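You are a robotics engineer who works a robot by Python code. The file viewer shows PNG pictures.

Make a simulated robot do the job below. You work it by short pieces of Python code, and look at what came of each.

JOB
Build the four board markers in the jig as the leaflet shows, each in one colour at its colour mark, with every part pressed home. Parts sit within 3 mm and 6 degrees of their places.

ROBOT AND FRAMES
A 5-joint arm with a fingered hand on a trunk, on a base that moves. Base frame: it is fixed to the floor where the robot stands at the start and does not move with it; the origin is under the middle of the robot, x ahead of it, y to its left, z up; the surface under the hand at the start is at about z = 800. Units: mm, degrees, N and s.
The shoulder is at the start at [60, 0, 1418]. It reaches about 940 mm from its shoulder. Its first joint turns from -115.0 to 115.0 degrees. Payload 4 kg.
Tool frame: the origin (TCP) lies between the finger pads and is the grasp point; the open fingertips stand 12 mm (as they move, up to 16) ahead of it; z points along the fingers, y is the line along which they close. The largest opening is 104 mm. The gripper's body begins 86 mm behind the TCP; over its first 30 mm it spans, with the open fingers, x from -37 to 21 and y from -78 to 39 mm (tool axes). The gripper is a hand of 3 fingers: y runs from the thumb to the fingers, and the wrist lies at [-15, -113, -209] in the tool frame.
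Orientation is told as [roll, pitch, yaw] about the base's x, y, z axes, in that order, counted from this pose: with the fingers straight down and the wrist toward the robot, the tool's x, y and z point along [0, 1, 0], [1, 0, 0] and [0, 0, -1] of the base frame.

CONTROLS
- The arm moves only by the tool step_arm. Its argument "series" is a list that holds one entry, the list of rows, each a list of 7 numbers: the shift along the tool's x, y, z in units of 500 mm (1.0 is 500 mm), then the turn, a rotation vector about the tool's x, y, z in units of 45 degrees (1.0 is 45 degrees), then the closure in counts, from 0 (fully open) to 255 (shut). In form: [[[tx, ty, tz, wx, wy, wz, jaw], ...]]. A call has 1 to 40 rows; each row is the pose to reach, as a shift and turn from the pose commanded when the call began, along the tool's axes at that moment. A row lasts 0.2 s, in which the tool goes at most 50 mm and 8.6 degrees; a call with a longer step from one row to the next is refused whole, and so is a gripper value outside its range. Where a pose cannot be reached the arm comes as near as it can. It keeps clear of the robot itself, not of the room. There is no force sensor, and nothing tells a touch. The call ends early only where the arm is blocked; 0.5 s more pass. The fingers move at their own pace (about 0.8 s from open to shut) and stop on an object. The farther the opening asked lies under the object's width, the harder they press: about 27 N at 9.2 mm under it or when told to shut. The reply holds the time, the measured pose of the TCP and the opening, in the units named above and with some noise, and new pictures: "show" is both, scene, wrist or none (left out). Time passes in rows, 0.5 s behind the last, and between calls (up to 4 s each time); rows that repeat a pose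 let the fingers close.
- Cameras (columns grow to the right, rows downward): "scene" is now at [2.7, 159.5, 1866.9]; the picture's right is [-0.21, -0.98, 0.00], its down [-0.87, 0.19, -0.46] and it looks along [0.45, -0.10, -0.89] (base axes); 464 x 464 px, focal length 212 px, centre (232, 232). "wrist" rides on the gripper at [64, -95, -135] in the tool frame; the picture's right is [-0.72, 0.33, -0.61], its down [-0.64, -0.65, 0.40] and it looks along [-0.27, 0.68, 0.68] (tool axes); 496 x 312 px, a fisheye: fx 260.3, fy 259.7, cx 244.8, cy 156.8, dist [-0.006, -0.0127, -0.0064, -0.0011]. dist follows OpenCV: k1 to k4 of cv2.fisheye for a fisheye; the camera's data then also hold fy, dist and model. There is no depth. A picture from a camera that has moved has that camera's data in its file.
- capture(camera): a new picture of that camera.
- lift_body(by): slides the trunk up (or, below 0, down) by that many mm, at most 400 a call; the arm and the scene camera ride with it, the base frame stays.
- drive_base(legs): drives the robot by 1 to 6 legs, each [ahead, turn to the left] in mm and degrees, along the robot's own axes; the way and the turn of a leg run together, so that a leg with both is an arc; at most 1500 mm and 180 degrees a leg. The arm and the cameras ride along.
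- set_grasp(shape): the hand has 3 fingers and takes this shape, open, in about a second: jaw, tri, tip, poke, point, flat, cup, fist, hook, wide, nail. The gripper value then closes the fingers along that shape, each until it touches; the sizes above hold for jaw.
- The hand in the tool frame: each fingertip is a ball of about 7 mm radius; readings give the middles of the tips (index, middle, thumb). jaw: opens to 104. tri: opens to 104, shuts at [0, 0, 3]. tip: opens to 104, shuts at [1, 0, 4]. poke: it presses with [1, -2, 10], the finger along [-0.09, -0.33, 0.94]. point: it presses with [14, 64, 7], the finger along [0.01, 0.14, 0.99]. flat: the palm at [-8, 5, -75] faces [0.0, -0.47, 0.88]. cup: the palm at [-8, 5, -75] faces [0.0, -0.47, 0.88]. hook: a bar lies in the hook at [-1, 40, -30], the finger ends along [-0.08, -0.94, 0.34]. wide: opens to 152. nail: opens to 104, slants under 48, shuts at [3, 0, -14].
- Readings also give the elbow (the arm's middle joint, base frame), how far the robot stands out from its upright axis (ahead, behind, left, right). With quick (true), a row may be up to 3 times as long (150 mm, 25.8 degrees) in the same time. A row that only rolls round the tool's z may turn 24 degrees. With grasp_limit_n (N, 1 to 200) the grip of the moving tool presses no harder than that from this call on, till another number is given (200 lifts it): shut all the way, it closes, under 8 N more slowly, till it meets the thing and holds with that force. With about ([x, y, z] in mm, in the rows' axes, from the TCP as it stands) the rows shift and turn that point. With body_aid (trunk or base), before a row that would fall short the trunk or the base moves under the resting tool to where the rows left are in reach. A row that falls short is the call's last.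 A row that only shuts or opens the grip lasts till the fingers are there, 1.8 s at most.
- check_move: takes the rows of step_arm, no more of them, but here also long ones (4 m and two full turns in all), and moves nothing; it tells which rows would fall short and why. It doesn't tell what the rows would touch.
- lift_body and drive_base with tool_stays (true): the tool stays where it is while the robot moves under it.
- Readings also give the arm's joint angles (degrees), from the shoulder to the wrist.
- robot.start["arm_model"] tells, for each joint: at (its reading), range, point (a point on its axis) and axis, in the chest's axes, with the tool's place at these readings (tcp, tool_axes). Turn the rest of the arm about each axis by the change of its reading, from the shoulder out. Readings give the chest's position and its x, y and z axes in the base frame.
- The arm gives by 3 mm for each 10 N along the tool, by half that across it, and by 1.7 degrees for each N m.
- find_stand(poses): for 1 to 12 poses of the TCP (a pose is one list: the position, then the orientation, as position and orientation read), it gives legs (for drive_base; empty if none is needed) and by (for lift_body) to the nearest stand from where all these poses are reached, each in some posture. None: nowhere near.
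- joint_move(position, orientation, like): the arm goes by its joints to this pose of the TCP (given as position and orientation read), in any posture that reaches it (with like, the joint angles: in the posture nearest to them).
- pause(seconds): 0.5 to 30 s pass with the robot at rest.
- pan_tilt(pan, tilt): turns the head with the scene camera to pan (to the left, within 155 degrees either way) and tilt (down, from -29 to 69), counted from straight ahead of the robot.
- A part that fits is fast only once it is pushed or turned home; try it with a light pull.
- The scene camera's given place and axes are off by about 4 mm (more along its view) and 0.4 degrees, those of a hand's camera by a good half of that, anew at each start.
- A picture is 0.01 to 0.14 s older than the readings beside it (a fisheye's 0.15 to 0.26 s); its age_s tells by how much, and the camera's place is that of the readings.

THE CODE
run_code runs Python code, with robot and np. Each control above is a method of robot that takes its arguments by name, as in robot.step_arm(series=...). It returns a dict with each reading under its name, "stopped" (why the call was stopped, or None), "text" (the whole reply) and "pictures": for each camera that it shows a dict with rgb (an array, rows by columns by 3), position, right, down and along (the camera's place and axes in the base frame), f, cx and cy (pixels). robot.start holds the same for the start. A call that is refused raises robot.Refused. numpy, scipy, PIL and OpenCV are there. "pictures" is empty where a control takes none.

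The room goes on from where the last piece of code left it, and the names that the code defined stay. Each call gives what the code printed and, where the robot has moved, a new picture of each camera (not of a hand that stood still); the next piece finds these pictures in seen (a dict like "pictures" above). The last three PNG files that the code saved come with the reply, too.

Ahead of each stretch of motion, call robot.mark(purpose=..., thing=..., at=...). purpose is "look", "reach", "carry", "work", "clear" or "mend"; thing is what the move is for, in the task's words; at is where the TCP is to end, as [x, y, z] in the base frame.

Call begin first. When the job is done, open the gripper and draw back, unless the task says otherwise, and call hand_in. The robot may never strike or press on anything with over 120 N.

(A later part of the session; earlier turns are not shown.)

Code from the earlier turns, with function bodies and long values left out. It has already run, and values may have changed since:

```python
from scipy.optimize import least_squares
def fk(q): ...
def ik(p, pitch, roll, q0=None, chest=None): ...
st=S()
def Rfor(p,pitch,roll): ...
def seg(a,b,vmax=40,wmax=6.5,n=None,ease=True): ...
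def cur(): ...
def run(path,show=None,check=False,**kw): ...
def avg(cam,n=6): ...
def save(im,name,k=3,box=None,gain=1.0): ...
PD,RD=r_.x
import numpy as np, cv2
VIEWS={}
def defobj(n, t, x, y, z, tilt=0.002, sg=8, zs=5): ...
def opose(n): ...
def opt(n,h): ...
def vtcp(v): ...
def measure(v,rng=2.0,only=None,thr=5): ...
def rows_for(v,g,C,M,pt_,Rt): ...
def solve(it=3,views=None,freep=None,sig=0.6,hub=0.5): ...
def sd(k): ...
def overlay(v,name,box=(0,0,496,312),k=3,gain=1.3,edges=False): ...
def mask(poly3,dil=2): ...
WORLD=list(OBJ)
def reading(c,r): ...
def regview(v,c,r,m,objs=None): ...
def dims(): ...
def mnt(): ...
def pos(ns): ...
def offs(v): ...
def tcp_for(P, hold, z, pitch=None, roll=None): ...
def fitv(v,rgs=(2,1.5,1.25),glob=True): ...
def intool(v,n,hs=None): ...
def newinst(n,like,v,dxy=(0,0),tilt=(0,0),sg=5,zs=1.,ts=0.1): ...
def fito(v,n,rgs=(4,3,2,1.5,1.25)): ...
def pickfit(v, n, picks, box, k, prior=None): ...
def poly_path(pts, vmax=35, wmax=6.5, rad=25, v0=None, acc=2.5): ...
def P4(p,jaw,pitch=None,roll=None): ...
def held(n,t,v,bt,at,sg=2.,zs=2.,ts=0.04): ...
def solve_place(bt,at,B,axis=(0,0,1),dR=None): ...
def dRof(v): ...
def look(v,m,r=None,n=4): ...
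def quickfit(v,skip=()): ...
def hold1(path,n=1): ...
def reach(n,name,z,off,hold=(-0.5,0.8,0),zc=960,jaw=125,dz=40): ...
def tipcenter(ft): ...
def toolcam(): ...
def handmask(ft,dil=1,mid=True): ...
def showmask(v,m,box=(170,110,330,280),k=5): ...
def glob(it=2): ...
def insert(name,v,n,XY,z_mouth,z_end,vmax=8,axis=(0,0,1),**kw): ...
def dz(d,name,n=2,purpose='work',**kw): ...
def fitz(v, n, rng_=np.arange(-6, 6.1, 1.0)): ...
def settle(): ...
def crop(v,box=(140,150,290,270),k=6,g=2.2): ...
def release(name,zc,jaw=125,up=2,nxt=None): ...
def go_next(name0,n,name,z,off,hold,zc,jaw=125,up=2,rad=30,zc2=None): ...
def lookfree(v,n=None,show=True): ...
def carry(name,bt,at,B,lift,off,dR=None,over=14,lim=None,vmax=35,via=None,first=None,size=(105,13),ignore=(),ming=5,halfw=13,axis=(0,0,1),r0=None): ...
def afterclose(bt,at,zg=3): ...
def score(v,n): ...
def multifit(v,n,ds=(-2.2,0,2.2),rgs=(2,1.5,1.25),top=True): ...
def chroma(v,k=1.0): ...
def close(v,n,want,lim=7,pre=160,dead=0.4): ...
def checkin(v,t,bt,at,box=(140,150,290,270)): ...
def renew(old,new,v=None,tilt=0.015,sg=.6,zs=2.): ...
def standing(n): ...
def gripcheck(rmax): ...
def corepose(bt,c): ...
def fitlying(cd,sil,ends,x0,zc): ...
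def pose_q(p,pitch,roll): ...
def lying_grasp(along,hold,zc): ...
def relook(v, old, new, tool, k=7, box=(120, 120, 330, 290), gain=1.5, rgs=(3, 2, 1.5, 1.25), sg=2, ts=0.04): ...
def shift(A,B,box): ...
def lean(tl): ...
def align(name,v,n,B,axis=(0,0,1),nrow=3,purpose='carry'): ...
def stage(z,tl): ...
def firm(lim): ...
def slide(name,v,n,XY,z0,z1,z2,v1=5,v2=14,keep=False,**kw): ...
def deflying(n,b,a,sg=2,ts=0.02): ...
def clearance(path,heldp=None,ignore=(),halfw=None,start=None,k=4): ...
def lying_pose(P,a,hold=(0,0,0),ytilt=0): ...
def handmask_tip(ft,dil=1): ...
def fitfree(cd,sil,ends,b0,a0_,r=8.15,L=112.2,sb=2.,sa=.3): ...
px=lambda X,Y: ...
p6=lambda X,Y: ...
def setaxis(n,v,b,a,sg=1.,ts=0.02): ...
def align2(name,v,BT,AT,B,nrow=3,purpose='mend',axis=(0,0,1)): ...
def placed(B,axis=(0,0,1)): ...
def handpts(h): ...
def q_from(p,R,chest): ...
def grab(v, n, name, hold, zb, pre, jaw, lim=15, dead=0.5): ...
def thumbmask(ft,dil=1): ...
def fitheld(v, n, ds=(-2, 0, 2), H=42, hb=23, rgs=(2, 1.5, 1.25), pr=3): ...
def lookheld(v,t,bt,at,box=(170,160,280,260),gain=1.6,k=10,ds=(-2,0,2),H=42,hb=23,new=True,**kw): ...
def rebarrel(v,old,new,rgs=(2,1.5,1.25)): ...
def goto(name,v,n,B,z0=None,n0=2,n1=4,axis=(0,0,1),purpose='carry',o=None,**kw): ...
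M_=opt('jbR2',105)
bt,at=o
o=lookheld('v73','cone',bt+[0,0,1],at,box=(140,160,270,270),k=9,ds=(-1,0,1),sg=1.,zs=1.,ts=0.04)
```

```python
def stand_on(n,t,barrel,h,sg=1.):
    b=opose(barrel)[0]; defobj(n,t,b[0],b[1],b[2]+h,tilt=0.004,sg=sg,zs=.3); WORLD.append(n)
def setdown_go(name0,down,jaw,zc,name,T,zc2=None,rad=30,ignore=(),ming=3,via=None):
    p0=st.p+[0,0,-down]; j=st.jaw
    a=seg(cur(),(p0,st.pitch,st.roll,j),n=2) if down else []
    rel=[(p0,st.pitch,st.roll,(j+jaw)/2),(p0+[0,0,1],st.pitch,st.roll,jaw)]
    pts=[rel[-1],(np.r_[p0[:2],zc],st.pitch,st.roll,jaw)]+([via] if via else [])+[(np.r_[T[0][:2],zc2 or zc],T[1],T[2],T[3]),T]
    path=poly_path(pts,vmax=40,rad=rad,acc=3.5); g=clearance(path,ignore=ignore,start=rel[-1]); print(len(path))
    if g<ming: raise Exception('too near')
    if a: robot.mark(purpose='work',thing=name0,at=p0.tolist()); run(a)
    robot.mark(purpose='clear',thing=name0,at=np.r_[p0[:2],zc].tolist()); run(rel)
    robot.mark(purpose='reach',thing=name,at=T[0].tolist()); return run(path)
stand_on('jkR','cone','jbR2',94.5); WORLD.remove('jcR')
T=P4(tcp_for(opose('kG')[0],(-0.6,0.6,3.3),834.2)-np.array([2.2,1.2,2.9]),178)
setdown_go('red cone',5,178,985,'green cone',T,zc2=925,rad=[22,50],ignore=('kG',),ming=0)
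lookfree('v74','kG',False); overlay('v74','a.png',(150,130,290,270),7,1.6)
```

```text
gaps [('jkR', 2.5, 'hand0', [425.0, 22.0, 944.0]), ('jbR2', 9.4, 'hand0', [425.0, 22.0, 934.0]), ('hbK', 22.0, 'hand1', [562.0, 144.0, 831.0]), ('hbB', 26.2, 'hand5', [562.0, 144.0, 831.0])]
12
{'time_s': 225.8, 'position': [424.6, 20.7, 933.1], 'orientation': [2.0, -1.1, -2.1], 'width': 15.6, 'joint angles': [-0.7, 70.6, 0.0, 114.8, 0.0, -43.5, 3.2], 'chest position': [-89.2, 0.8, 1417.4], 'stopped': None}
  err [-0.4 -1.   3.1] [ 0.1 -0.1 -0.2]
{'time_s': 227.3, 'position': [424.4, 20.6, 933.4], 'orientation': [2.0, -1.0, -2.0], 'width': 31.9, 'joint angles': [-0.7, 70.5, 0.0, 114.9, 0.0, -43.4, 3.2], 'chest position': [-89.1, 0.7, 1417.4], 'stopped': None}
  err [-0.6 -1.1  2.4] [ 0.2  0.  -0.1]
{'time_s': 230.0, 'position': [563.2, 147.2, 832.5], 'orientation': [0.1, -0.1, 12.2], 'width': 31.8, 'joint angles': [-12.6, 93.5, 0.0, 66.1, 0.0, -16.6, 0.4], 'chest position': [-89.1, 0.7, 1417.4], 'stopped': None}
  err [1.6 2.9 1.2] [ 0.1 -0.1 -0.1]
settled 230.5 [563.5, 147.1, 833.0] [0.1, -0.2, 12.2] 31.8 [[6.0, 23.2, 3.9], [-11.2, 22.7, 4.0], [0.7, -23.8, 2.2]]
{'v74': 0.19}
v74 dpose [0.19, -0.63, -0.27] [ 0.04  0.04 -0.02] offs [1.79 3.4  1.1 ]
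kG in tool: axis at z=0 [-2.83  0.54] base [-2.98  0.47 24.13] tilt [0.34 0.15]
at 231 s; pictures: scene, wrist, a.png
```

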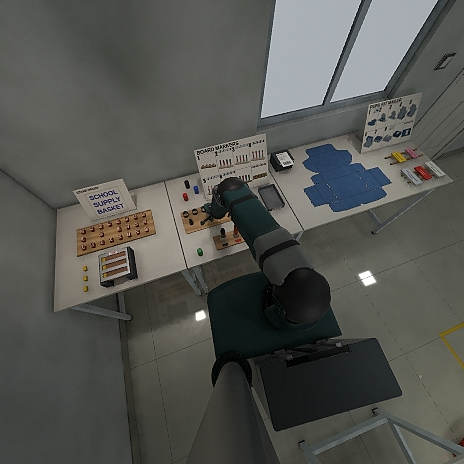

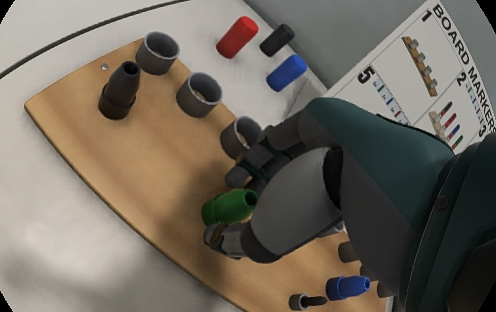

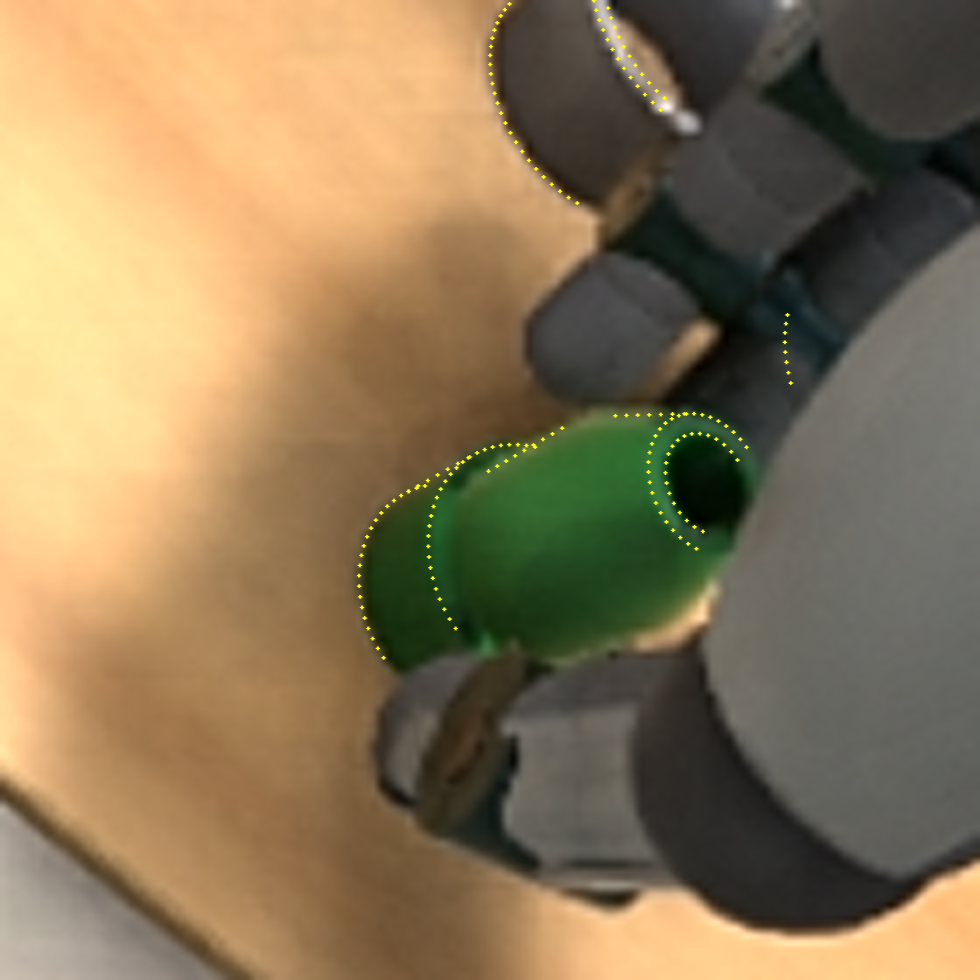

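```python
def latoff(v):
    o=offs(v); R=vtcp(v)[1]; az=np.arctan2(st.p[1]-st.chest[1],st.p[0]-st.chest[0]-60); l=np.array([-np.sin(az),np.cos(az),0]); return o@l,l
def errin(v,n,hold,zb):
    p,R=vtcp(v); b,a,_,_=opose(n); bt=R.T@(b-p); at=R.T@a; x0=bt-at*(bt[2]-hold[2])/at[2]
    return np.r_[x0[:2]-np.array(hold[:2]),bt[2]-zb],bt,at
def centre(v,n,name,hold,zb,pre,v2,dead=0.5,lm=1.3):
    d,bt,at=errin(v,n,hold,zb); d[np.abs(d)<dead]=0; w=st.R@d
    lo,l=latoff(v)
    if abs(w@l)>0.01: w=w+l*0.7*(lo-lm)*(np.sign(lo-lm)==-np.sign(w@l))*min(1,abs(w@l)/max(abs(lo-lm),1e-3))
    tgt=st.p+w; print('err',d.round(2),'lat',round(lo,2),'shift',(st.R.T@w).round(2))
    robot.mark(purpose='reach',thing=name,at=tgt.tolist()); run([(tgt,st.pitch,st.roll,pre)]*2)
    lookfree(v2,None,False); d,bt,at=errin(v2,n,hold,zb); print('err now',d.round(2)); return d,bt,at
def shut(n,jaw,lim=15):
    r=run([(st.p,st.pitch,st.roll,jaw)]*2,grasp_limit_n=lim); WORLD.remove(n); return settle()
HK=(-0.5,0.5,3.3)
d,bt,at=centre('v74','kG','green cone',HK,26,196,'v75')
if np.abs(d[:2]).max()<1.3 and abs(d[2])<2:
    shut('kG',221); o=lookheld('v76','cone',bt,at,sg=1.2,zs=.5,ts=0.06)
```

```text
err [-2.35  0.   -1.87] lat 2.88 shift [-1.25 -0.03 -1.87]
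{'time_s': 231.4, 'position': [563.3, 146.2, 833.9], 'orientation': [0.1, -0.2, 12.1], 'width': 23.8, 'joint angles': [-12.5, 93.1, 0.0, 66.6, 0.0, -16.9, 0.3], 'chest position': [-89.1, 0.7, 1417.4], 'stopped': None}
  err [1.5 3.2 0.7] [ 0.1 -0.2 -0. ]
settled 231.9 [563.1, 146.2, 833.8] [0.1, -0.2, 12.1] 23.4 [[5.9, 19.8, 3.9], [-10.8, 19.3, 4.0], [-0.7, -22.0, 3.4]]
{'v75': 0.22}
v75 dpose [0.23, -0.49, -0.05] [-0.02  0.   -0.05] offs [1.45 3.41 0.66]
err now [-1.18  0.39 -0.42]
{'time_s': 233.2, 'position': [563.1, 146.2, 833.8], 'orientation': [0.1, -0.2, 12.1], 'width': 15.2, 'joint angles': [-12.5, 93.1, 0.0, 66.6, 0.0, -16.9, 0.3], 'chest position': [-89.1, 0.7, 1417.4], 'stopped': None}
  err [1.3 3.2 0.6] [ 0.1 -0.2 -0. ]
settled 233.7 [563.2, 146.1, 834.0] [0.1, -0.2, 12.1] 14.8 [[6.2, 13.1, 3.9], [-10.6, 14.6, 4.1], [0.0, -16.8, 3.4]]
{'v76': 0.21}
v76 dpose [0.49, -0.55, 0.28] [-0.01  0.02 -0.02] offs [1.45 3.2  0.98]
48.3 [562.9 143.4 808.2] [1.6 0.1]
44.6 [563.4 144.4 808.3] [ 0.8 -2.1]
42.6 [563.  143.3 808.2] [0.6 0.6]
Hv76 [562.8 143.5 808.2] [ 1.6 -0.8] 0.32 0.16
Hv76 in tool: axis at z=0 [-3.06 -0.36] base [-2.69 -1.04 25.88] tilt [-0.83  1.51]
at 234 s; pictures: scene, wrist, a.png
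```

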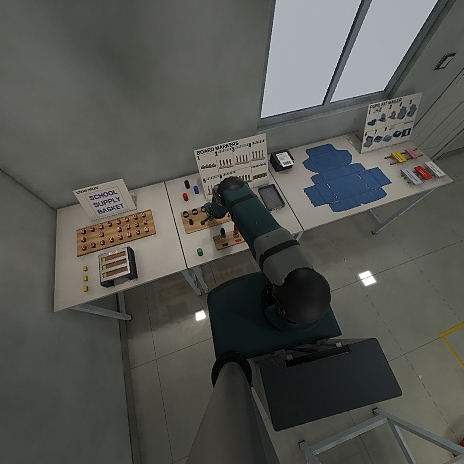

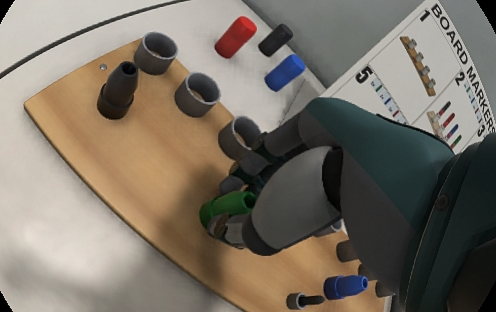

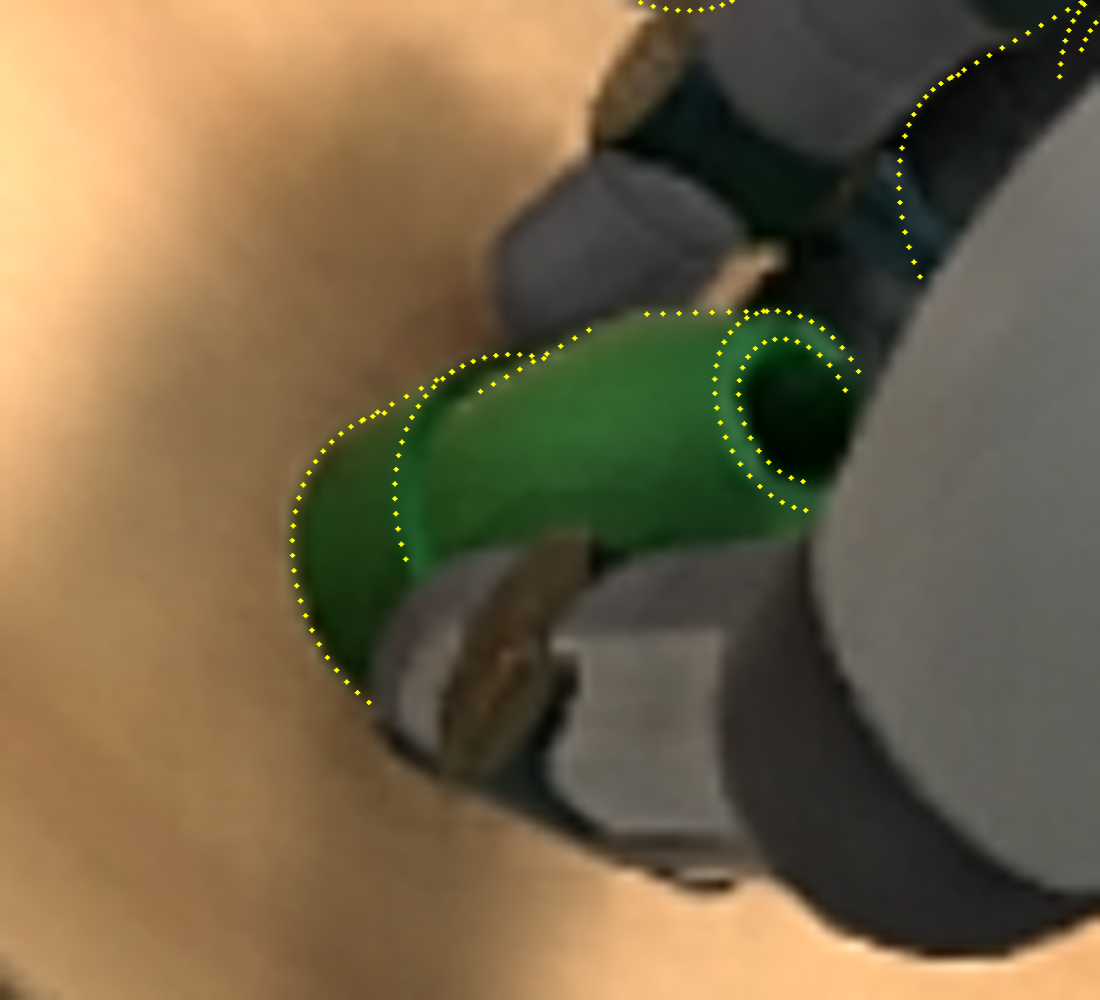

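```python
W=avg('wrist',4); A=VIEWS['v76']['rgb']; save(np.hstack([A[170:250,185:275],W['rgb'][170:250,185:275],128+2*(W['rgb']-A)[170:250,185:275]]),'a.png',5,None,1.3)
```

```text
at 234 s; pictures: a.png
```

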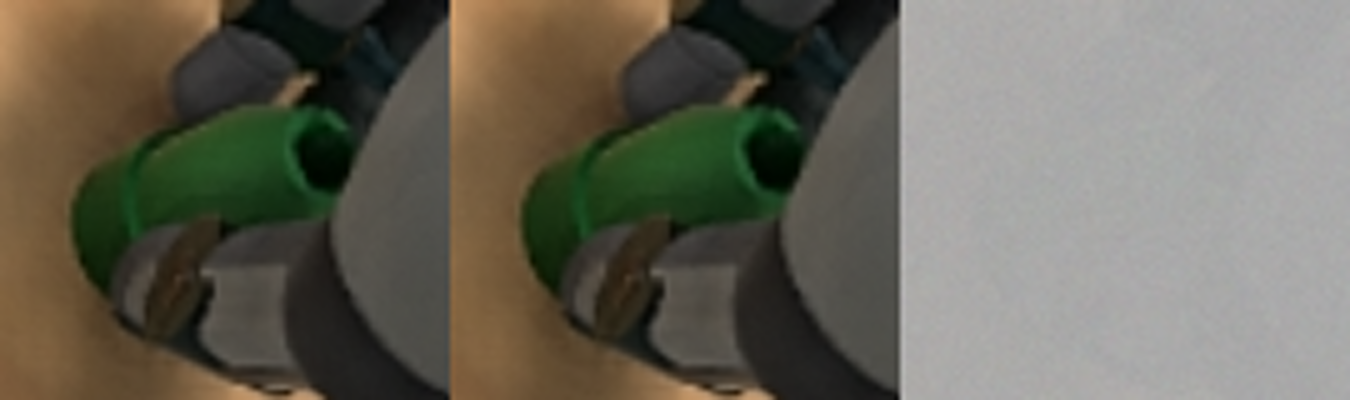

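```python
r=robot.pause(seconds=1.5); st.last=r; print(r['fingertips'],r['width'])
W=avg('wrist',4); df=np.abs(W['rgb']-A)[180:235,195:260].mean(); print(df)
bt,at=o
if df<3:
    M_=opt('jbG2',105)
    carry('green cone',bt,at,np.r_[M_[:2],936],130,off=(0.8,1.0,1.0),over=16,size=(42,13),halfw=9,ming=3,r0=60,via=(520,-40,985))
    settle(); o=lookheld('v77','cone',bt,at,box=(130,150,290,300),k=7,ds=(-1.2,0,1.2),sg=1.,zs=.5,ts=0.05)
    rebarrel('v77','jbG2','jbG3')
else: save(np.hstack([A[170:250,185:275],W['rgb'][170:250,185:275]]),'a.png',6,None,1.3)
```

```text
[[6.4, 14.0, 3.7], [-10.6, 14.6, 4.1], [0.0, -16.8, 3.4]] 14.2
1.641934731934732
gaps [('jcG', 6.3, 'part', [446.0, -123.0, 961.0]), ('jbG2', 17.3, 'part', [446.0, -123.0, 961.0]), ('hbK', 30.0, 'hand1', [562.0, 143.0, 835.0]), ('hbB', 32.3, 'hand5', [562.0, 143.0, 835.0])]
{'time_s': 238.6, 'position': [447.7, -121.3, 961.2], 'orientation': [-0.6, -1.4, -15.3], 'width': 15.0, 'joint angles': [15.9, 66.0, 0.0, 112.4, 0.0, -36.8, -0.9], 'chest position': [-89.0, 0.6, 1417.4], 'stopped': None}
  err [1.8 1.7 0.3] [ 0.2  0.  -0.1]
settled 239.1 [447.6, -121.6, 961.5] [-0.7, -1.5, -15.3] 15.0 [[6.6, 12.5, 3.5], [-10.8, 15.4, 4.7], [0.3, -14.9, 3.0]]
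{'v77': 0.25}
v77 dpose [0.15, -0.55, -0.1] [ 0.15  0.03 -0.  ] offs [1.69 2.02 0.95]
62.1 [ 445.6 -125.4  936.1] [-0.   1.2]
39.9 [ 446.4 -124.8  936.2] [-1.1  0.3]
36.5 [ 445.9 -122.5  935.9] [-0.2 -2.5]
Hv77 [ 445.6 -125.4  936.1] [0.  1.2] 0.27 0.25
Hv77 in tool: axis at z=0 [-4.31 -0.9 ] base [-4.66 -1.37 25.72] tilt [0.78 1.05]
jbG3 [ 445.6 -124.6  812.6] [-0.  0.] 0.28 0.29
at 239 s; pictures: scene, wrist, a.png
```

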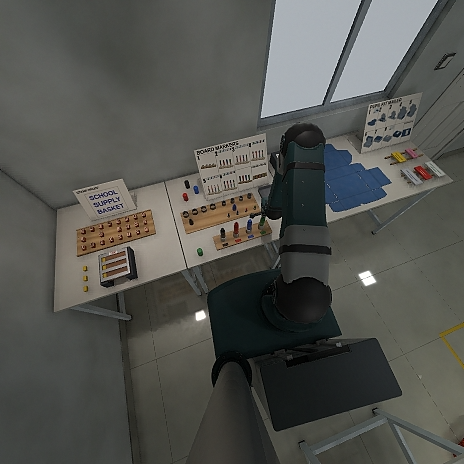

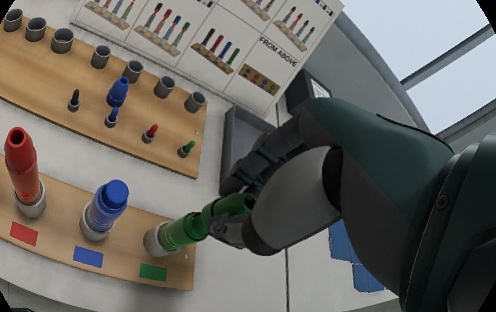

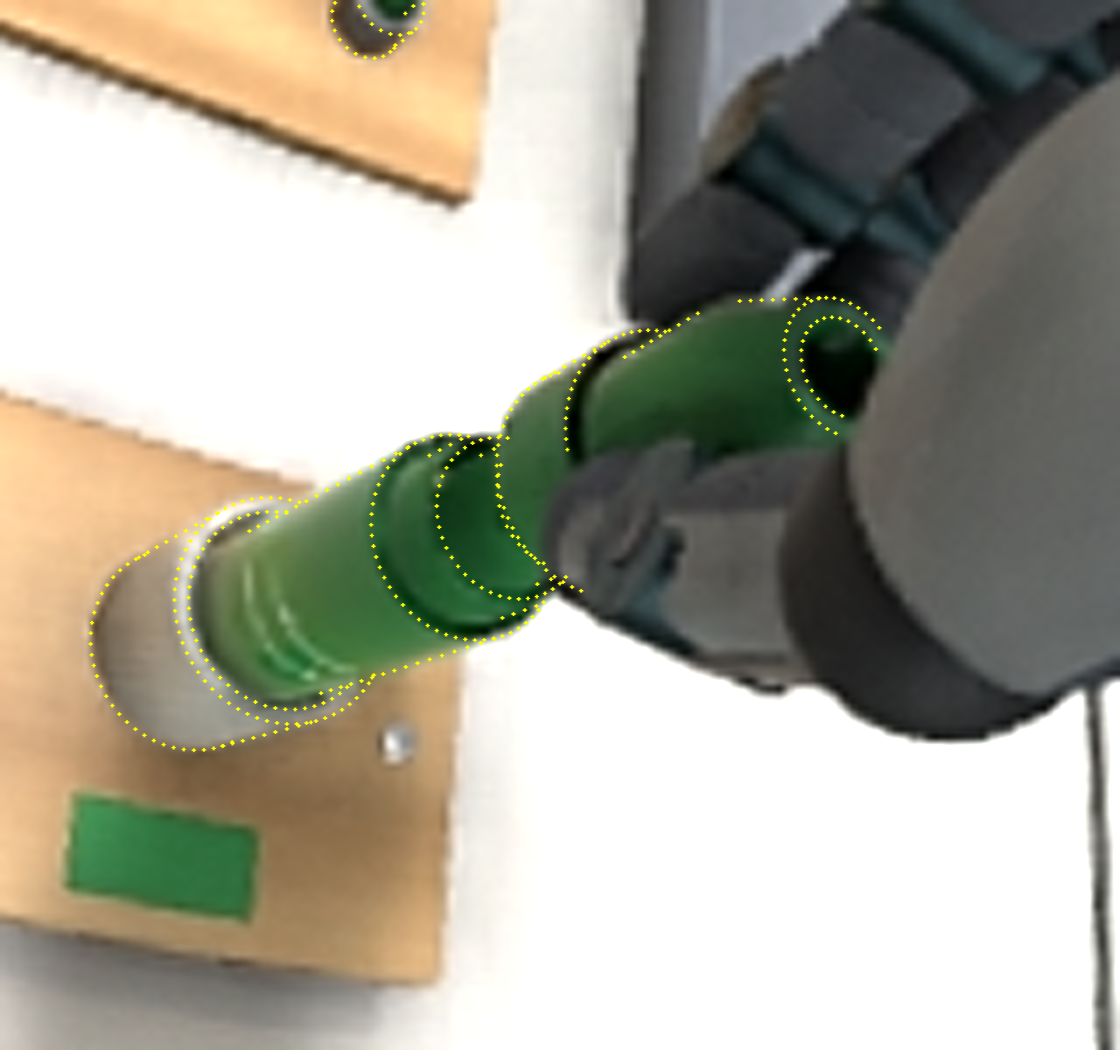

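```python
M_=opt('jbG3',105); bt,at=o
tgt=st.p+np.r_[M_[:2]-opose('Hv77')[0][:2]+[0,0.4],-15.5]
robot.mark(purpose='carry',thing='green cone',at=tgt.tolist()); run(seg(cur(),(tgt,st.pitch,st.roll,st.jaw),n=3))
settle(); o=lookheld('v78','cone',bt,at,box=(140,160,270,270),k=9,ds=(-1.5,0,1.5),sg=1.2,zs=.4,ts=0.04); print('target',M_)
```

```text
{'time_s': 240.1, 'position': [446.8, -119.9, 945.8], 'orientation': [-0.6, -1.5, -15.3], 'width': 15.0, 'joint angles': [15.7, 68.6, 0.0, 110.7, 0.0, -37.7, -0.8], 'chest position': [-88.9, 0.7, 1417.4], 'stopped': None}
  err [0.9 1.8 0.4] [ 0.2 -0.1 -0.2]
settled 240.6 [446.7, -119.9, 946.1] [-0.6, -1.5, -15.3] 15.0 [[6.6, 12.5, 3.5], [-10.8, 15.4, 4.7], [0.3, -14.9, 3.0]]
{'v78': 0.26}
v78 dpose [0.25, -0.38, -0.3] [0.18 0.04 0.03] offs [0.92 2.29 0.83]
60.4 [ 444.7 -123.8  920.7] [-0.   1.5]
60.1 [ 444.7 -123.8  920.8] [-0.2  1.3]
58.7 [ 444.8 -124.   920.7] [-0.1  2.1]
Hv78 [ 444.7 -123.9  920.7] [-0.1  1.5] 0.26 0.25
Hv78 in tool: axis at z=0 [-4.21 -1.04] base [-4.74 -1.43 25.46] tilt [1.19 0.88]
target [ 445.57188087 -124.50229163  917.59201971]
at 241 s; pictures: scene, wrist, a.png
```

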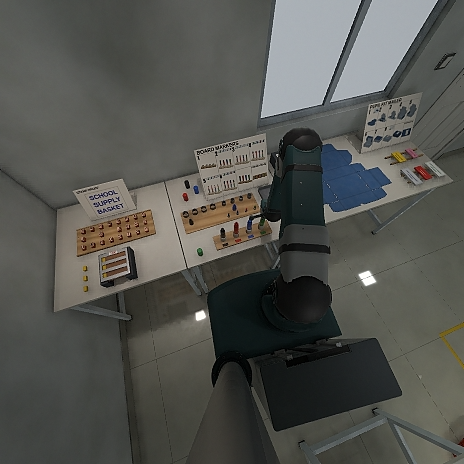

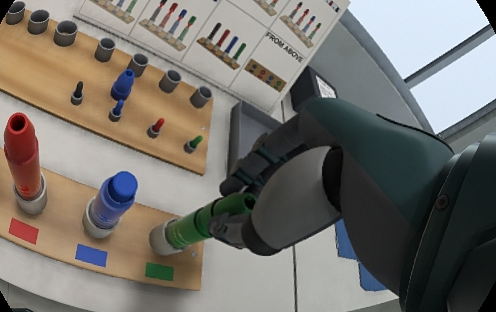

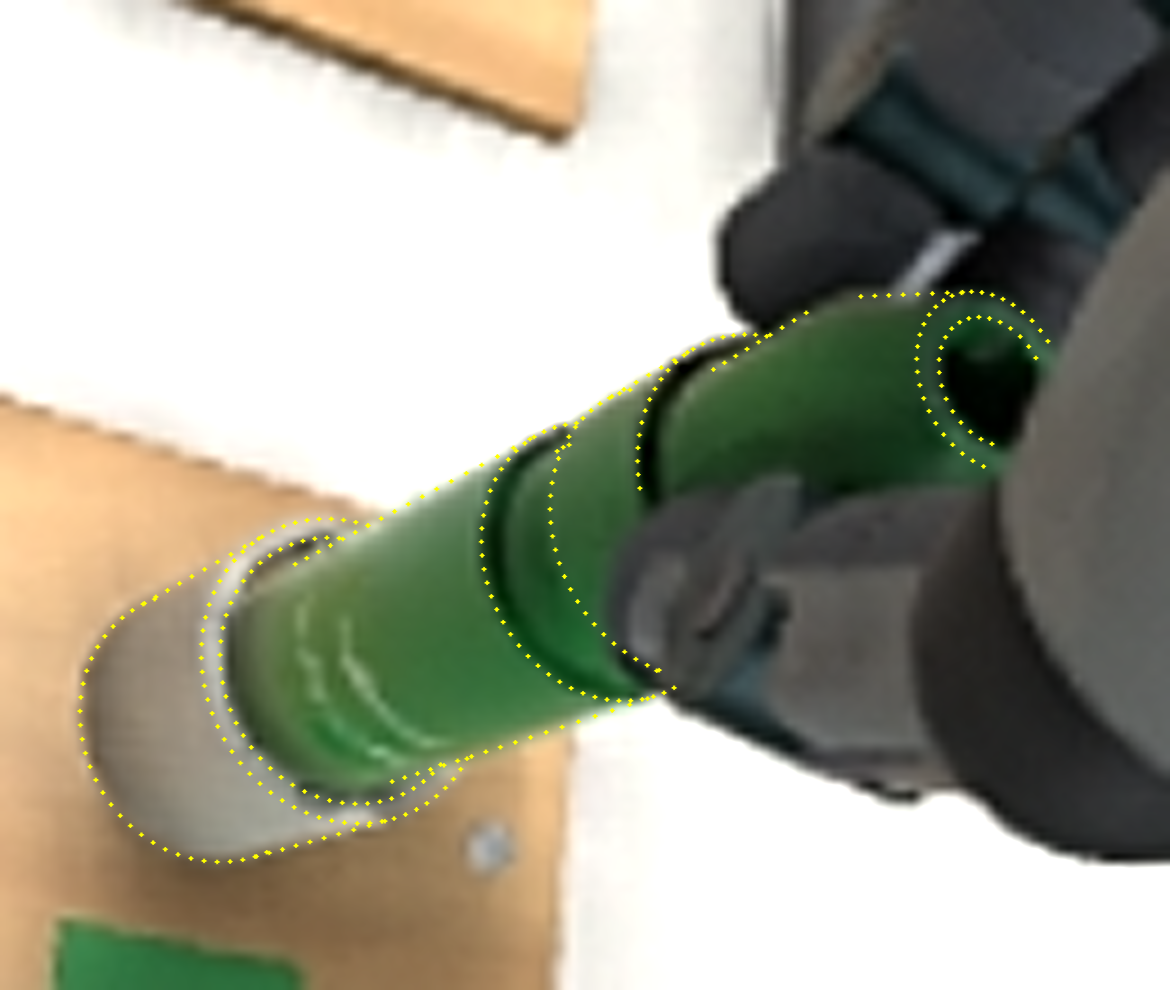

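```python
def onto(name,v,n,XY,z1,zhome,press,n1=3):
    b=opose(n)[0]; d=np.r_[XY[:2]-b[:2],0]; print('corr',d.round(2)); e0=np.array(st.last['position'])[2]-st.p[2]
    A=(st.p+d+[0,0,-0.5],st.pitch,st.roll,st.jaw); B=(st.p+d+[0,0,z1-b[2]],st.pitch,st.roll,st.jaw); C=(st.p+d+[0,0,zhome-b[2]-press],st.pitch,st.roll,st.jaw)
    robot.mark(purpose='work',thing=name,at=C[0].tolist()); r=run([A]+seg(A,B,n=n1)); e1=r['position'][2]-st.p[2]
    if e1-e0>1.8: print('resistance',e1-e0); return False
    r=run(seg(B,C,n=3)); print('press give',r['position'][2]-st.p[2]-e0,r['fingertips']); return True
bt,at=o
ok=onto('green cone','v78','Hv78',M_,912,907.1,6.5)
settle(); o=lookheld('v79','cone',bt+[0,0,-2*ok],at,box=(140,160,270,270),k=9,ds=(-1.5,0,1.5),sg=1.2,zs=1.5,ts=0.04); save(VIEWS['v79']['rgb'],'b.png',7,(140,160,270,270),1.8)
```

```text
corr [ 0.84 -0.64  0.  ]
{'time_s': 241.7, 'position': [447.5, -121.9, 937.3], 'orientation': [-0.7, -1.5, -15.3], 'width': 15.0, 'joint angles': [15.9, 70.2, 0.0, 109.2, 0.0, -37.8, -0.9], 'chest position': [-89.1, 0.6, 1417.4], 'stopped': None}
  err [0.8 0.4 0.7] [ 0.1 -0.  -0.2]
{'time_s': 242.8, 'position': [448.2, -120.5, 929.5], 'orientation': [-0.6, -1.7, -15.2], 'width': 15.5, 'joint angles': [15.9, 71.6, 0.0, 108.0, 0.0, -38.2, -1.0], 'chest position': [-89.5, 1.5, 1418.2], 'stopped': None}
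  err [1.5 1.8 4.3] [ 0.2 -0.2 -0.1]
press give 3.5297950489609775 [[6.5, 12.3, 3.8], [-10.8, 15.4, 4.7], [-0.2, -15.5, 3.5]]
settled 243.3 [447.8, -120.6, 929.3] [-0.6, -1.7, -15.2] 15.5 [[6.5, 12.3, 3.8], [-10.8, 15.4, 4.7], [0.2, -15.1, 1.4]]
{'v79': 0.25}
v79 dpose [-0.1, -0.69, 0.48] [-0.03  0.18 -0.08] offs [1.75 1.28 5.03]
30.5 [ 446.1 -126.3  907. ] [0.8 1.4]
24.3 [ 445.2 -125.5  905.9] [0.2 1.2]
23.8 [ 445.1 -125.4  905.8] [0.5 1.3]
Hv79 [ 446.1 -126.3  907.2] [0.8 0.8] 0.51 0.5
Hv79 in tool: axis at z=0 [-5.3  -0.71] base [-5.44 -1.57 23.04] tilt [0.35 2.13]
at 243 s; pictures: scene, wrist, a.png, b.png
```

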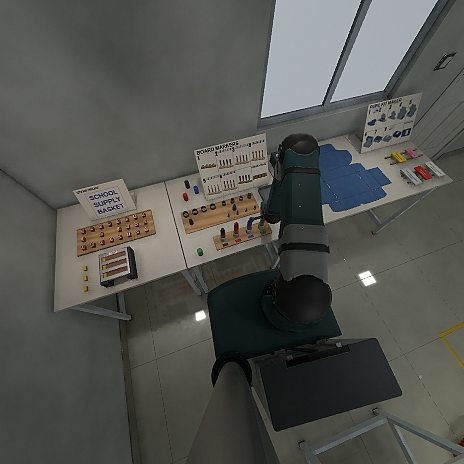

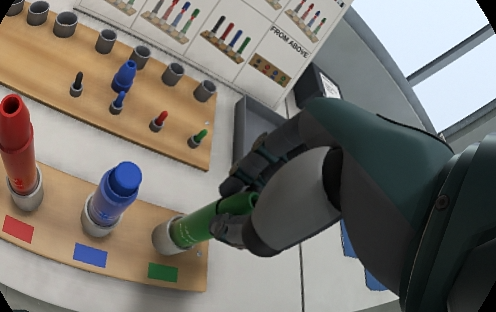

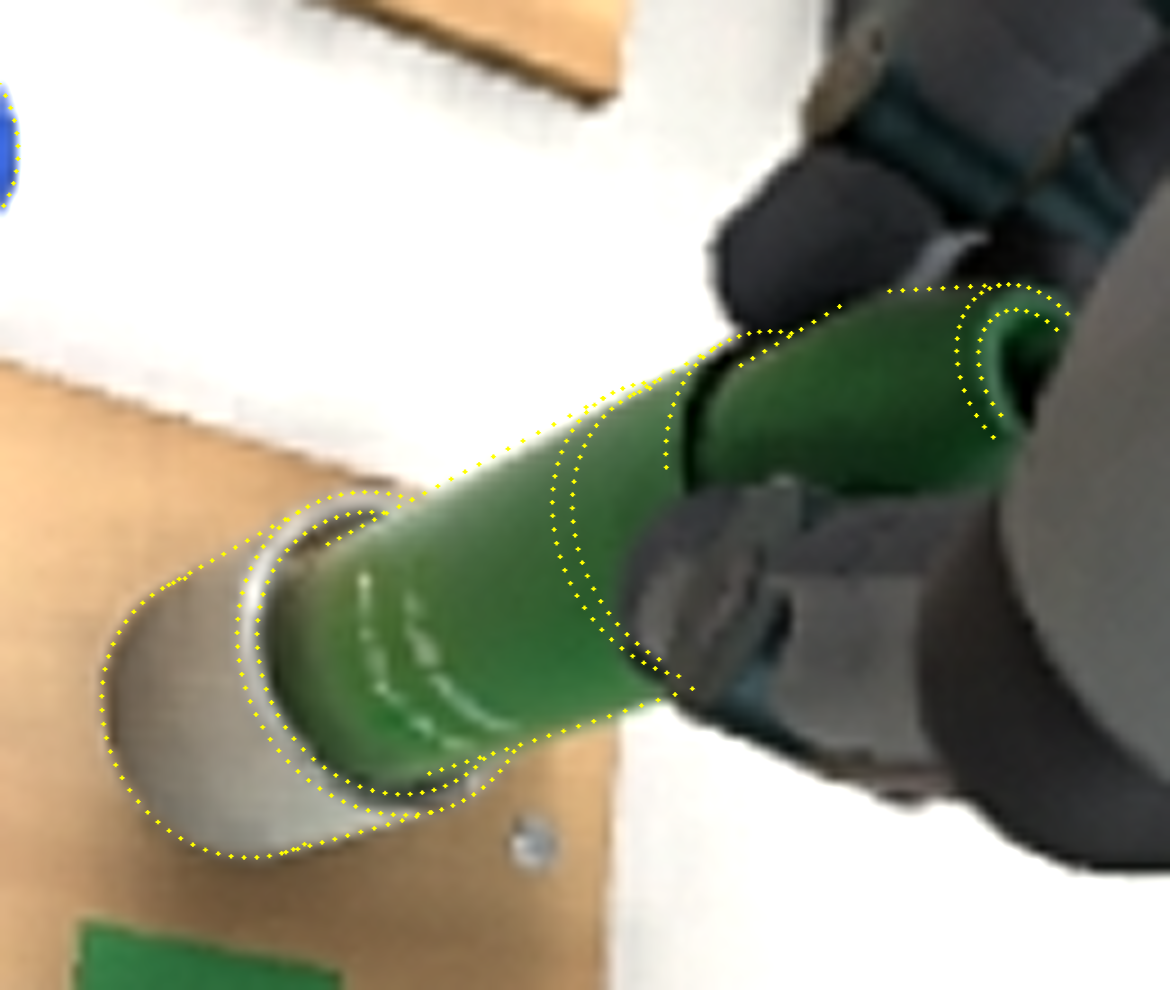

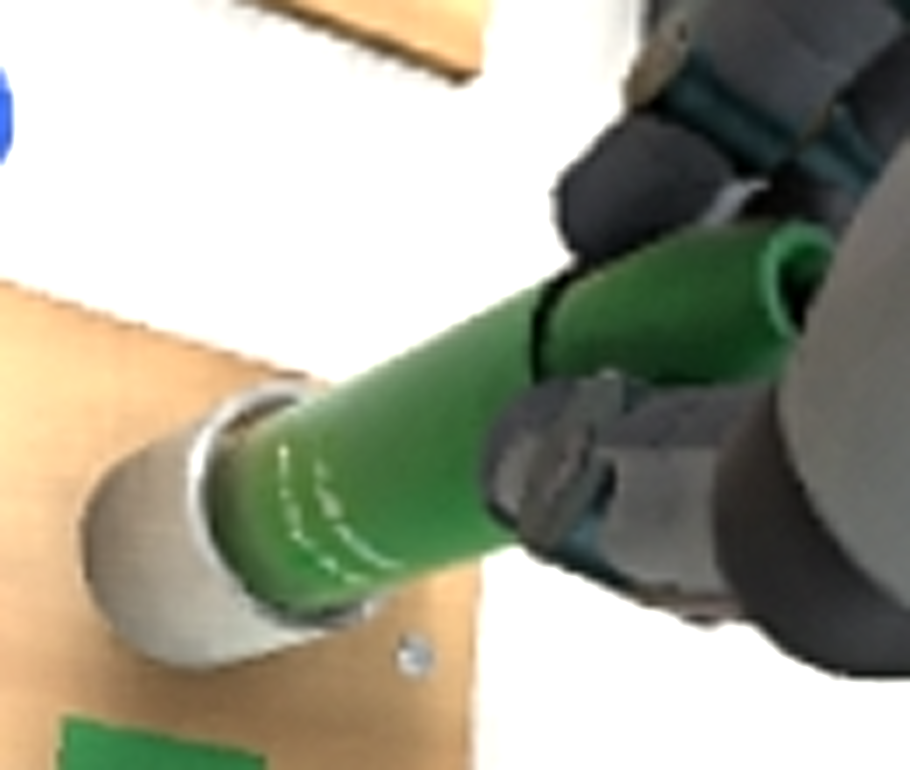

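```python
bt,at=o
dz(8.5,'green cone',n=3)
settle(); look('v80',handmask(st.last['fingertips'])); quickfit('v80'); overlay('v80','a.png',(140,160,270,270),8,1.8); save(VIEWS['v80']['rgb'],'b.png',8,(140,160,270,270),1.8); print(vtcp('v80')[0],vtcp('v79')[0])
```

```text
{'time_s': 244.7, 'position': [446.7, -121.3, 934.9], 'orientation': [-0.6, -1.5, -15.3], 'width': 15.1, 'joint angles': [16.0, 70.6, 0.0, 109.1, 0.0, -38.2, -1.0], 'chest position': [-89.4, 0.3, 1418.0], 'stopped': None}
  err [-0.   1.   1.2] [ 0.2 -0.1 -0.2]
[[6.5, 12.3, 3.8], [-10.8, 15.4, 4.7], [-0.4, -15.1, 3.2]]
settled 245.2 [446.9, -121.2, 934.9] [-0.6, -1.5, -15.3] 14.4 [[4.7, 12.3, 4.2], [-10.8, 15.4, 4.7], [-0.4, -15.1, 3.2]]
{'v80': 0.25}
v80 dpose [0.07, -0.45, -0.38] [ 0.11  0.04 -0.03] offs [0.27 1.1  0.83]
[ 447.00447141 -121.21763252  934.55789483] [ 448.48721119 -121.02929942  930.25688528]
at 245 s; pictures: scene, wrist, a.png, b.png
```

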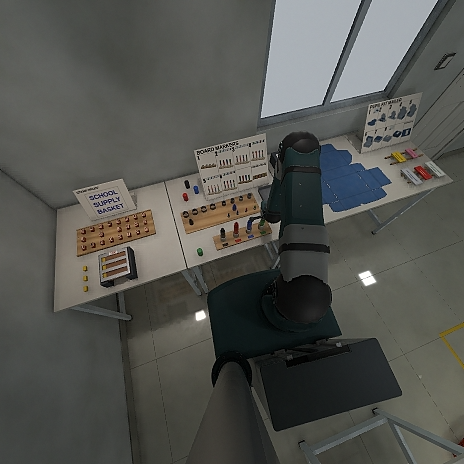

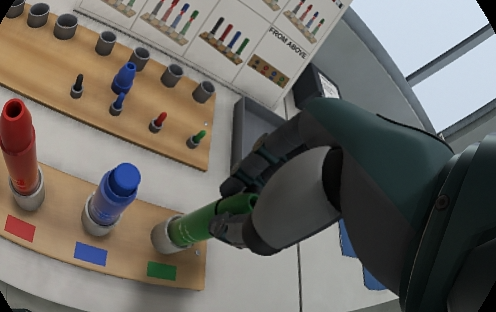

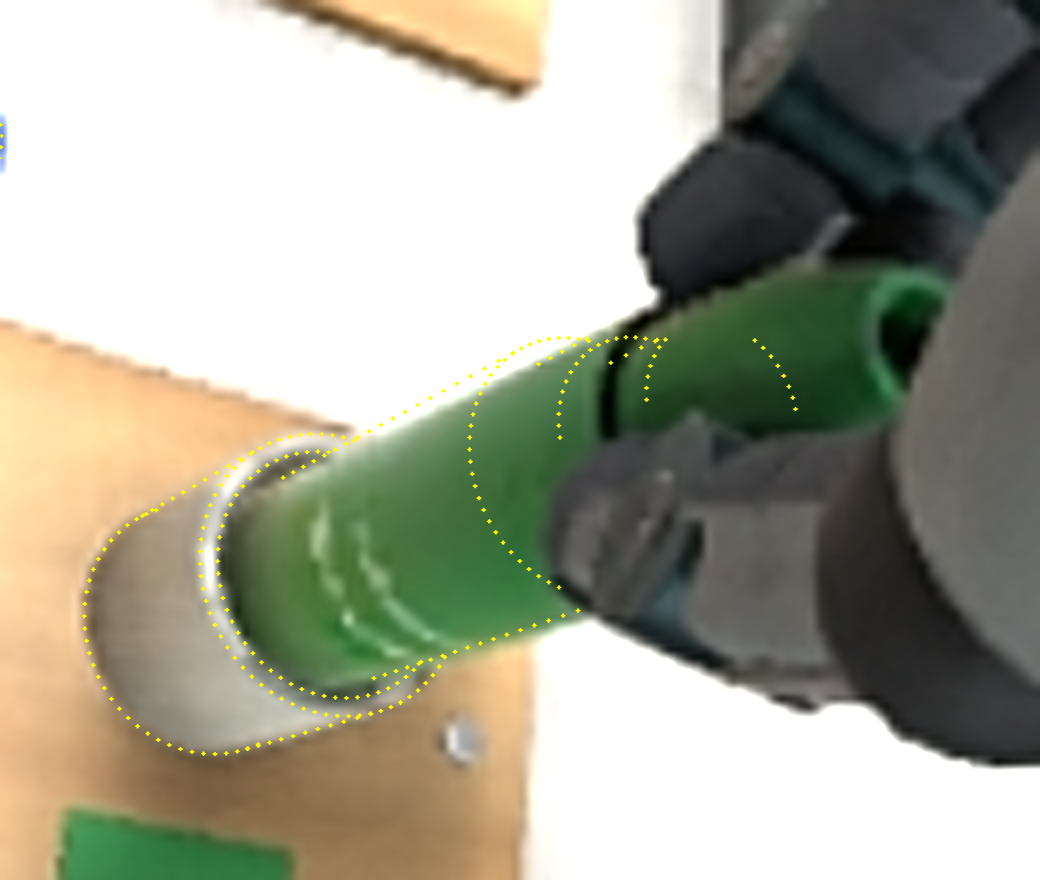

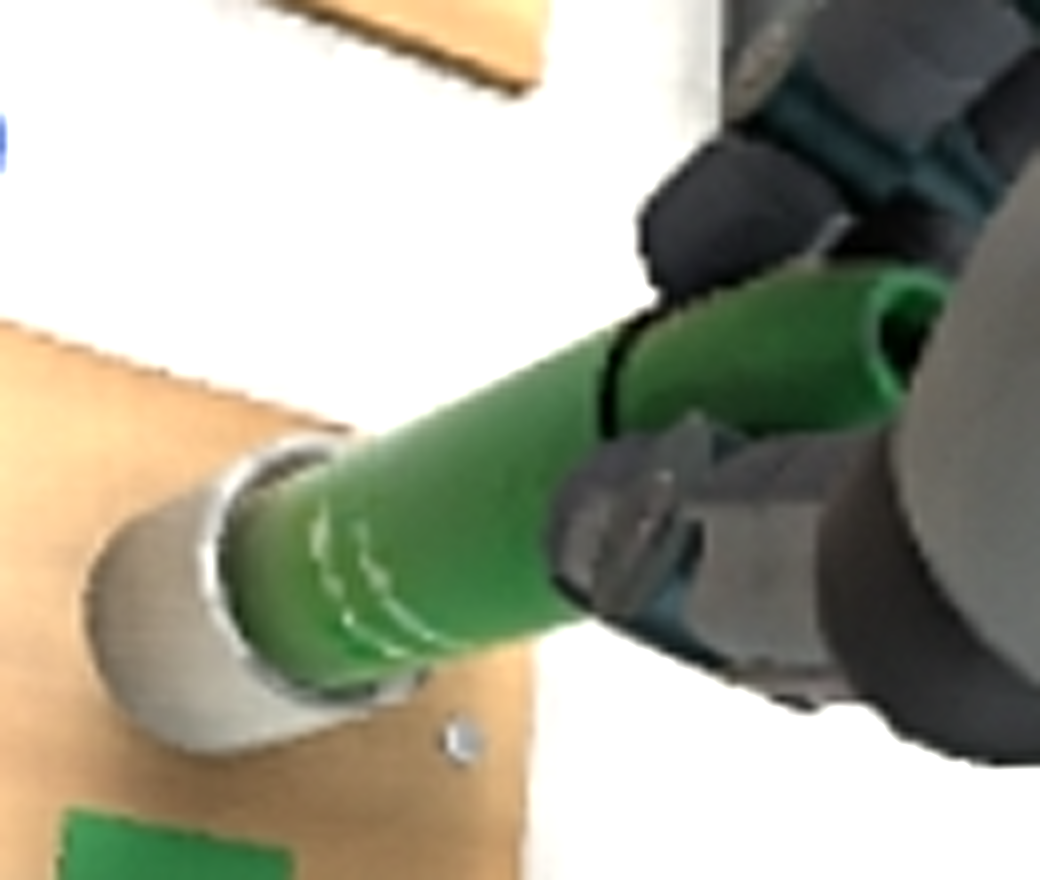

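```python
def upright_pose(P,roll,hold=(0,0,0)):
    # tool y horizontal, given wrist roll; the tool point 'hold' at P
    def f(x):
        q=[x[0],x[1],0,x[2],0,x[3]-x[1]-x[2],roll]; p,R,_=fk(q); return np.r_[p+st.chest+R@np.array(hold,float)-P,300*R[2,1]]
    q0=ik(np.array(P,float),PD,0,chest=st.chest)[0]
    x=least_squares(f,[q0[0],q0[1],q0[3],PD]).x; q=[x[0],x[1],0,x[2],0,x[3]-x[1]-x[2],roll]; return fk(q)[0]+st.chest,x[3],roll
HK=(0.3,0.4,3.3)
for ro in (0,5,10,15,-10):
    p,pi,ro=upright_pose(opt('kB',22.7),ro,HK); R,q,e=Rfor(p,pi,ro); print(ro,p.round(1),round(pi,1),q.round(),'yaz',np.degrees(np.arctan2(R[1,1],R[0,1])).round(1),'up in tool',(R.T@[0,0,1]).round(2))
    for j in (182,): clearance([(p,pi,ro,j)],start=(p+[0,0,30],pi,ro,j),ignore=('kB',),k=3)
p,pi,ro=upright_pose(opt('kK',22.7),0,HK); print(Rfor(p,pi,ro)[1:]); clearance([(p,pi,ro,178)],start=(p+[0,0,30],pi,ro,178),ignore=('kK',),k=3)
```

```text
0 [602.   -5.7 834.2] 143.0 [  2.  95.   0.  60.   0. -12.   0.] yaz -2.0 up in tool [ 0. -0. -1.]
gaps [('nB', 1.4, 'hand9', [602.0, -6.0, 834.0]), ('hcK', 8.3, 'hand1', [602.0, -6.0, 834.0]), ('hnB', 8.9, 'hand8', [602.0, -6.0, 834.0])]
5 [602.   -5.8 834.2] 142.9 [  2.  95.   0.  60.   0. -13.   5.] yaz -6.2 up in tool [ 0.05 -0.   -1.  ]
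gaps [('nB', 2.4, 'hand9', [602.0, -6.0, 834.0]), ('hcK', 8.2, 'hand1', [602.0, -6.0, 834.0]), ('hnB', 9.6, 'hand8', [602.0, -6.0, 834.0])]
10 [601.9  -5.9 834.2] 142.6 [  3.  95.   0.  61.   0. -13.  10.] yaz -10.5 up in tool [ 0.11  0.   -0.99]
gaps [('nB', 3.3, 'hand9', [602.0, -6.0, 834.0]), ('hcK', 8.6, 'hand1', [602.0, -6.0, 834.0]), ('hnB', 10.5, 'hand8', [602.0, -6.0, 834.0])]
15 [601.9  -6.1 834.2] 142.0 [  3.  95.   0.  61.   0. -15.  15.] yaz -14.7 up in tool [ 0.16  0.   -0.99]
gaps [('nB', 4.3, 'hand9', [602.0, -6.0, 834.0]), ('hcK', 9.3, 'hand1', [602.0, -6.0, 834.0]), ('hnB', 11.6, 'hand8', [602.0, -6.0, 834.0])]
-10 [602.1  -5.4 834.3] 142.6 [  1.  95.   0.  60.   0. -13. -10.] yaz 6.6 up in tool [-0.11 -0.   -0.99]
gaps [('nB', -0.3, 'hand9', [602.0, -5.0, 834.0]), ('hnB', 7.9, 'hand8', [602.0, -5.0, 834.0]), ('hcK', 9.1, 'hand5', [602.0, -5.0, 834.0])]
(array([-22.32901369,  96.22717494,   0.        ,  57.10981111,
         0.        , -10.3325161 ,   0.        ]), np.float64(3.50269147020299e-10))
gaps [('hbR', 17.0, 'hand1', [557.0, 258.0, 834.0]), ('hbG', 25.9, 'hand5', [557.0, 258.0, 834.0]), ('hbK', 71.0, 'hand5', [557.0, 258.0, 834.0])]
at 245 s; pictures: none, as the robot has not moved
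```

```python
def setdown_go(name0,down,jaw,zc,name,T,zc2=None,rad=30,ignore=(),ming=3,via=None,side=(0,0)):
    p0=st.p+[side[0],side[1],-down]; j=st.jaw
    a=seg(cur(),(p0,st.pitch,st.roll,j),n=2) if down else []
    rel=[(p0,st.pitch,st.roll,(j+jaw)/2),(p0+[0,0,1],st.pitch,st.roll,jaw)]
    pts=[rel[-1],(np.r_[p0[:2],zc],st.pitch,st.roll,jaw)]+([via] if via else [])+[(np.r_[T[0][:2],zc2 or zc],T[1],T[2],T[3]),T]
    path=poly_path(pts,vmax=40,rad=rad,acc=3.5); g=clearance([(x[0]+[1,1.3,1.5],)+x[1:] for x in path],ignore=ignore,start=rel[-1]); print(len(path))
    if g<ming: raise Exception('too near')
    if a: robot.mark(purpose='work',thing=name0,at=p0.tolist()); run(a)
    robot.mark(purpose='clear',thing=name0,at=np.r_[p0[:2],zc].tolist()); run(rel)
    robot.mark(purpose='reach',thing=name,at=T[0].tolist()); return run(path)
stand_on('jkG','cone','jbG3',94.5,sg=1.5); WORLD.remove('jcG')
p,pi,ro=upright_pose(opt('kB',24),8,HK); T=(p-np.array([0.8,1.6,1.5]),pi,ro,184)
setdown_go('green cone',3.5,170,988,'blue cone',T,zc2=925,rad=[22,45],ignore=('kB',),ming=1.5,side=(0.5,1.5))
lookfree('v81','kB',False); overlay('v81','a.png',(150,130,290,270),7,1.6); print(errin('v81','kB',HK,26.5)[0],latoff('v81')[0])
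```

```text
gaps [('nB', 3.5, 'hand9', [602.0, -6.0, 836.0]), ('jkG', 5.2, 'hand8', [448.0, -120.0, 938.0]), ('hcK', 9.6, 'hand1', [602.0, -6.0, 836.0]), ('hnB', 11.2, 'hand8', [602.0, -6.0, 836.0])]
12
{'time_s': 246.1, 'position': [447.6, -119.5, 931.7], 'orientation': [-0.5, -1.4, -15.2], 'width': 14.3, 'joint angles': [15.8, 71.1, 0.0, 108.6, 0.0, -38.2, -0.8], 'chest position': [-89.4, 0.3, 1418.0], 'stopped': None}
  err [0.4 1.3 1.5] [ 0.3  0.  -0.3]
{'time_s': 247.5, 'position': [447.4, -119.6, 931.7], 'orientation': [-0.5, -1.4, -15.2], 'width': 32.3, 'joint angles': [15.8, 71.1, 0.0, 108.6, 0.0, -38.2, -0.8], 'chest position': [-89.4, 0.3, 1418.0], 'stopped': None}
  err [0.2 1.2 0.5] [ 0.3  0.  -0.3]
{'time_s': 250.2, 'position': [599.4, -7.0, 835.3], 'orientation': [5.0, 0.1, -9.0], 'width': 29.5, 'joint angles': [2.3, 95.1, 0.0, 61.0, 0.0, -13.3, 8.3], 'chest position': [-89.4, 0.3, 1418.0], 'stopped': None}
  err [-1.8  0.5  1.3] [ 0.2  0.1 -0.1]
settled 250.7 [599.4, -7.2, 835.5] [5.0, 0.0, -9.0] 29.5 [[6.5, 21.1, 3.8], [-11.0, 22.6, 3.2], [-0.3, -22.8, 2.4]]
{'v81': 0.18}
v81 dpose [0.29, 0.32, -0.05] [ 0.05 -0.02 -0.05] offs [-0.51  1.83  0.8 ]
kB in tool: axis at z=0 [0.56 1.73] base [-1.83  1.72 26.51] tilt [5.15 0.02]
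[-0.03617208  1.32865751  0.01112414] 1.8205623824541768
at 251 s; pictures: scene, wrist, a.png
```

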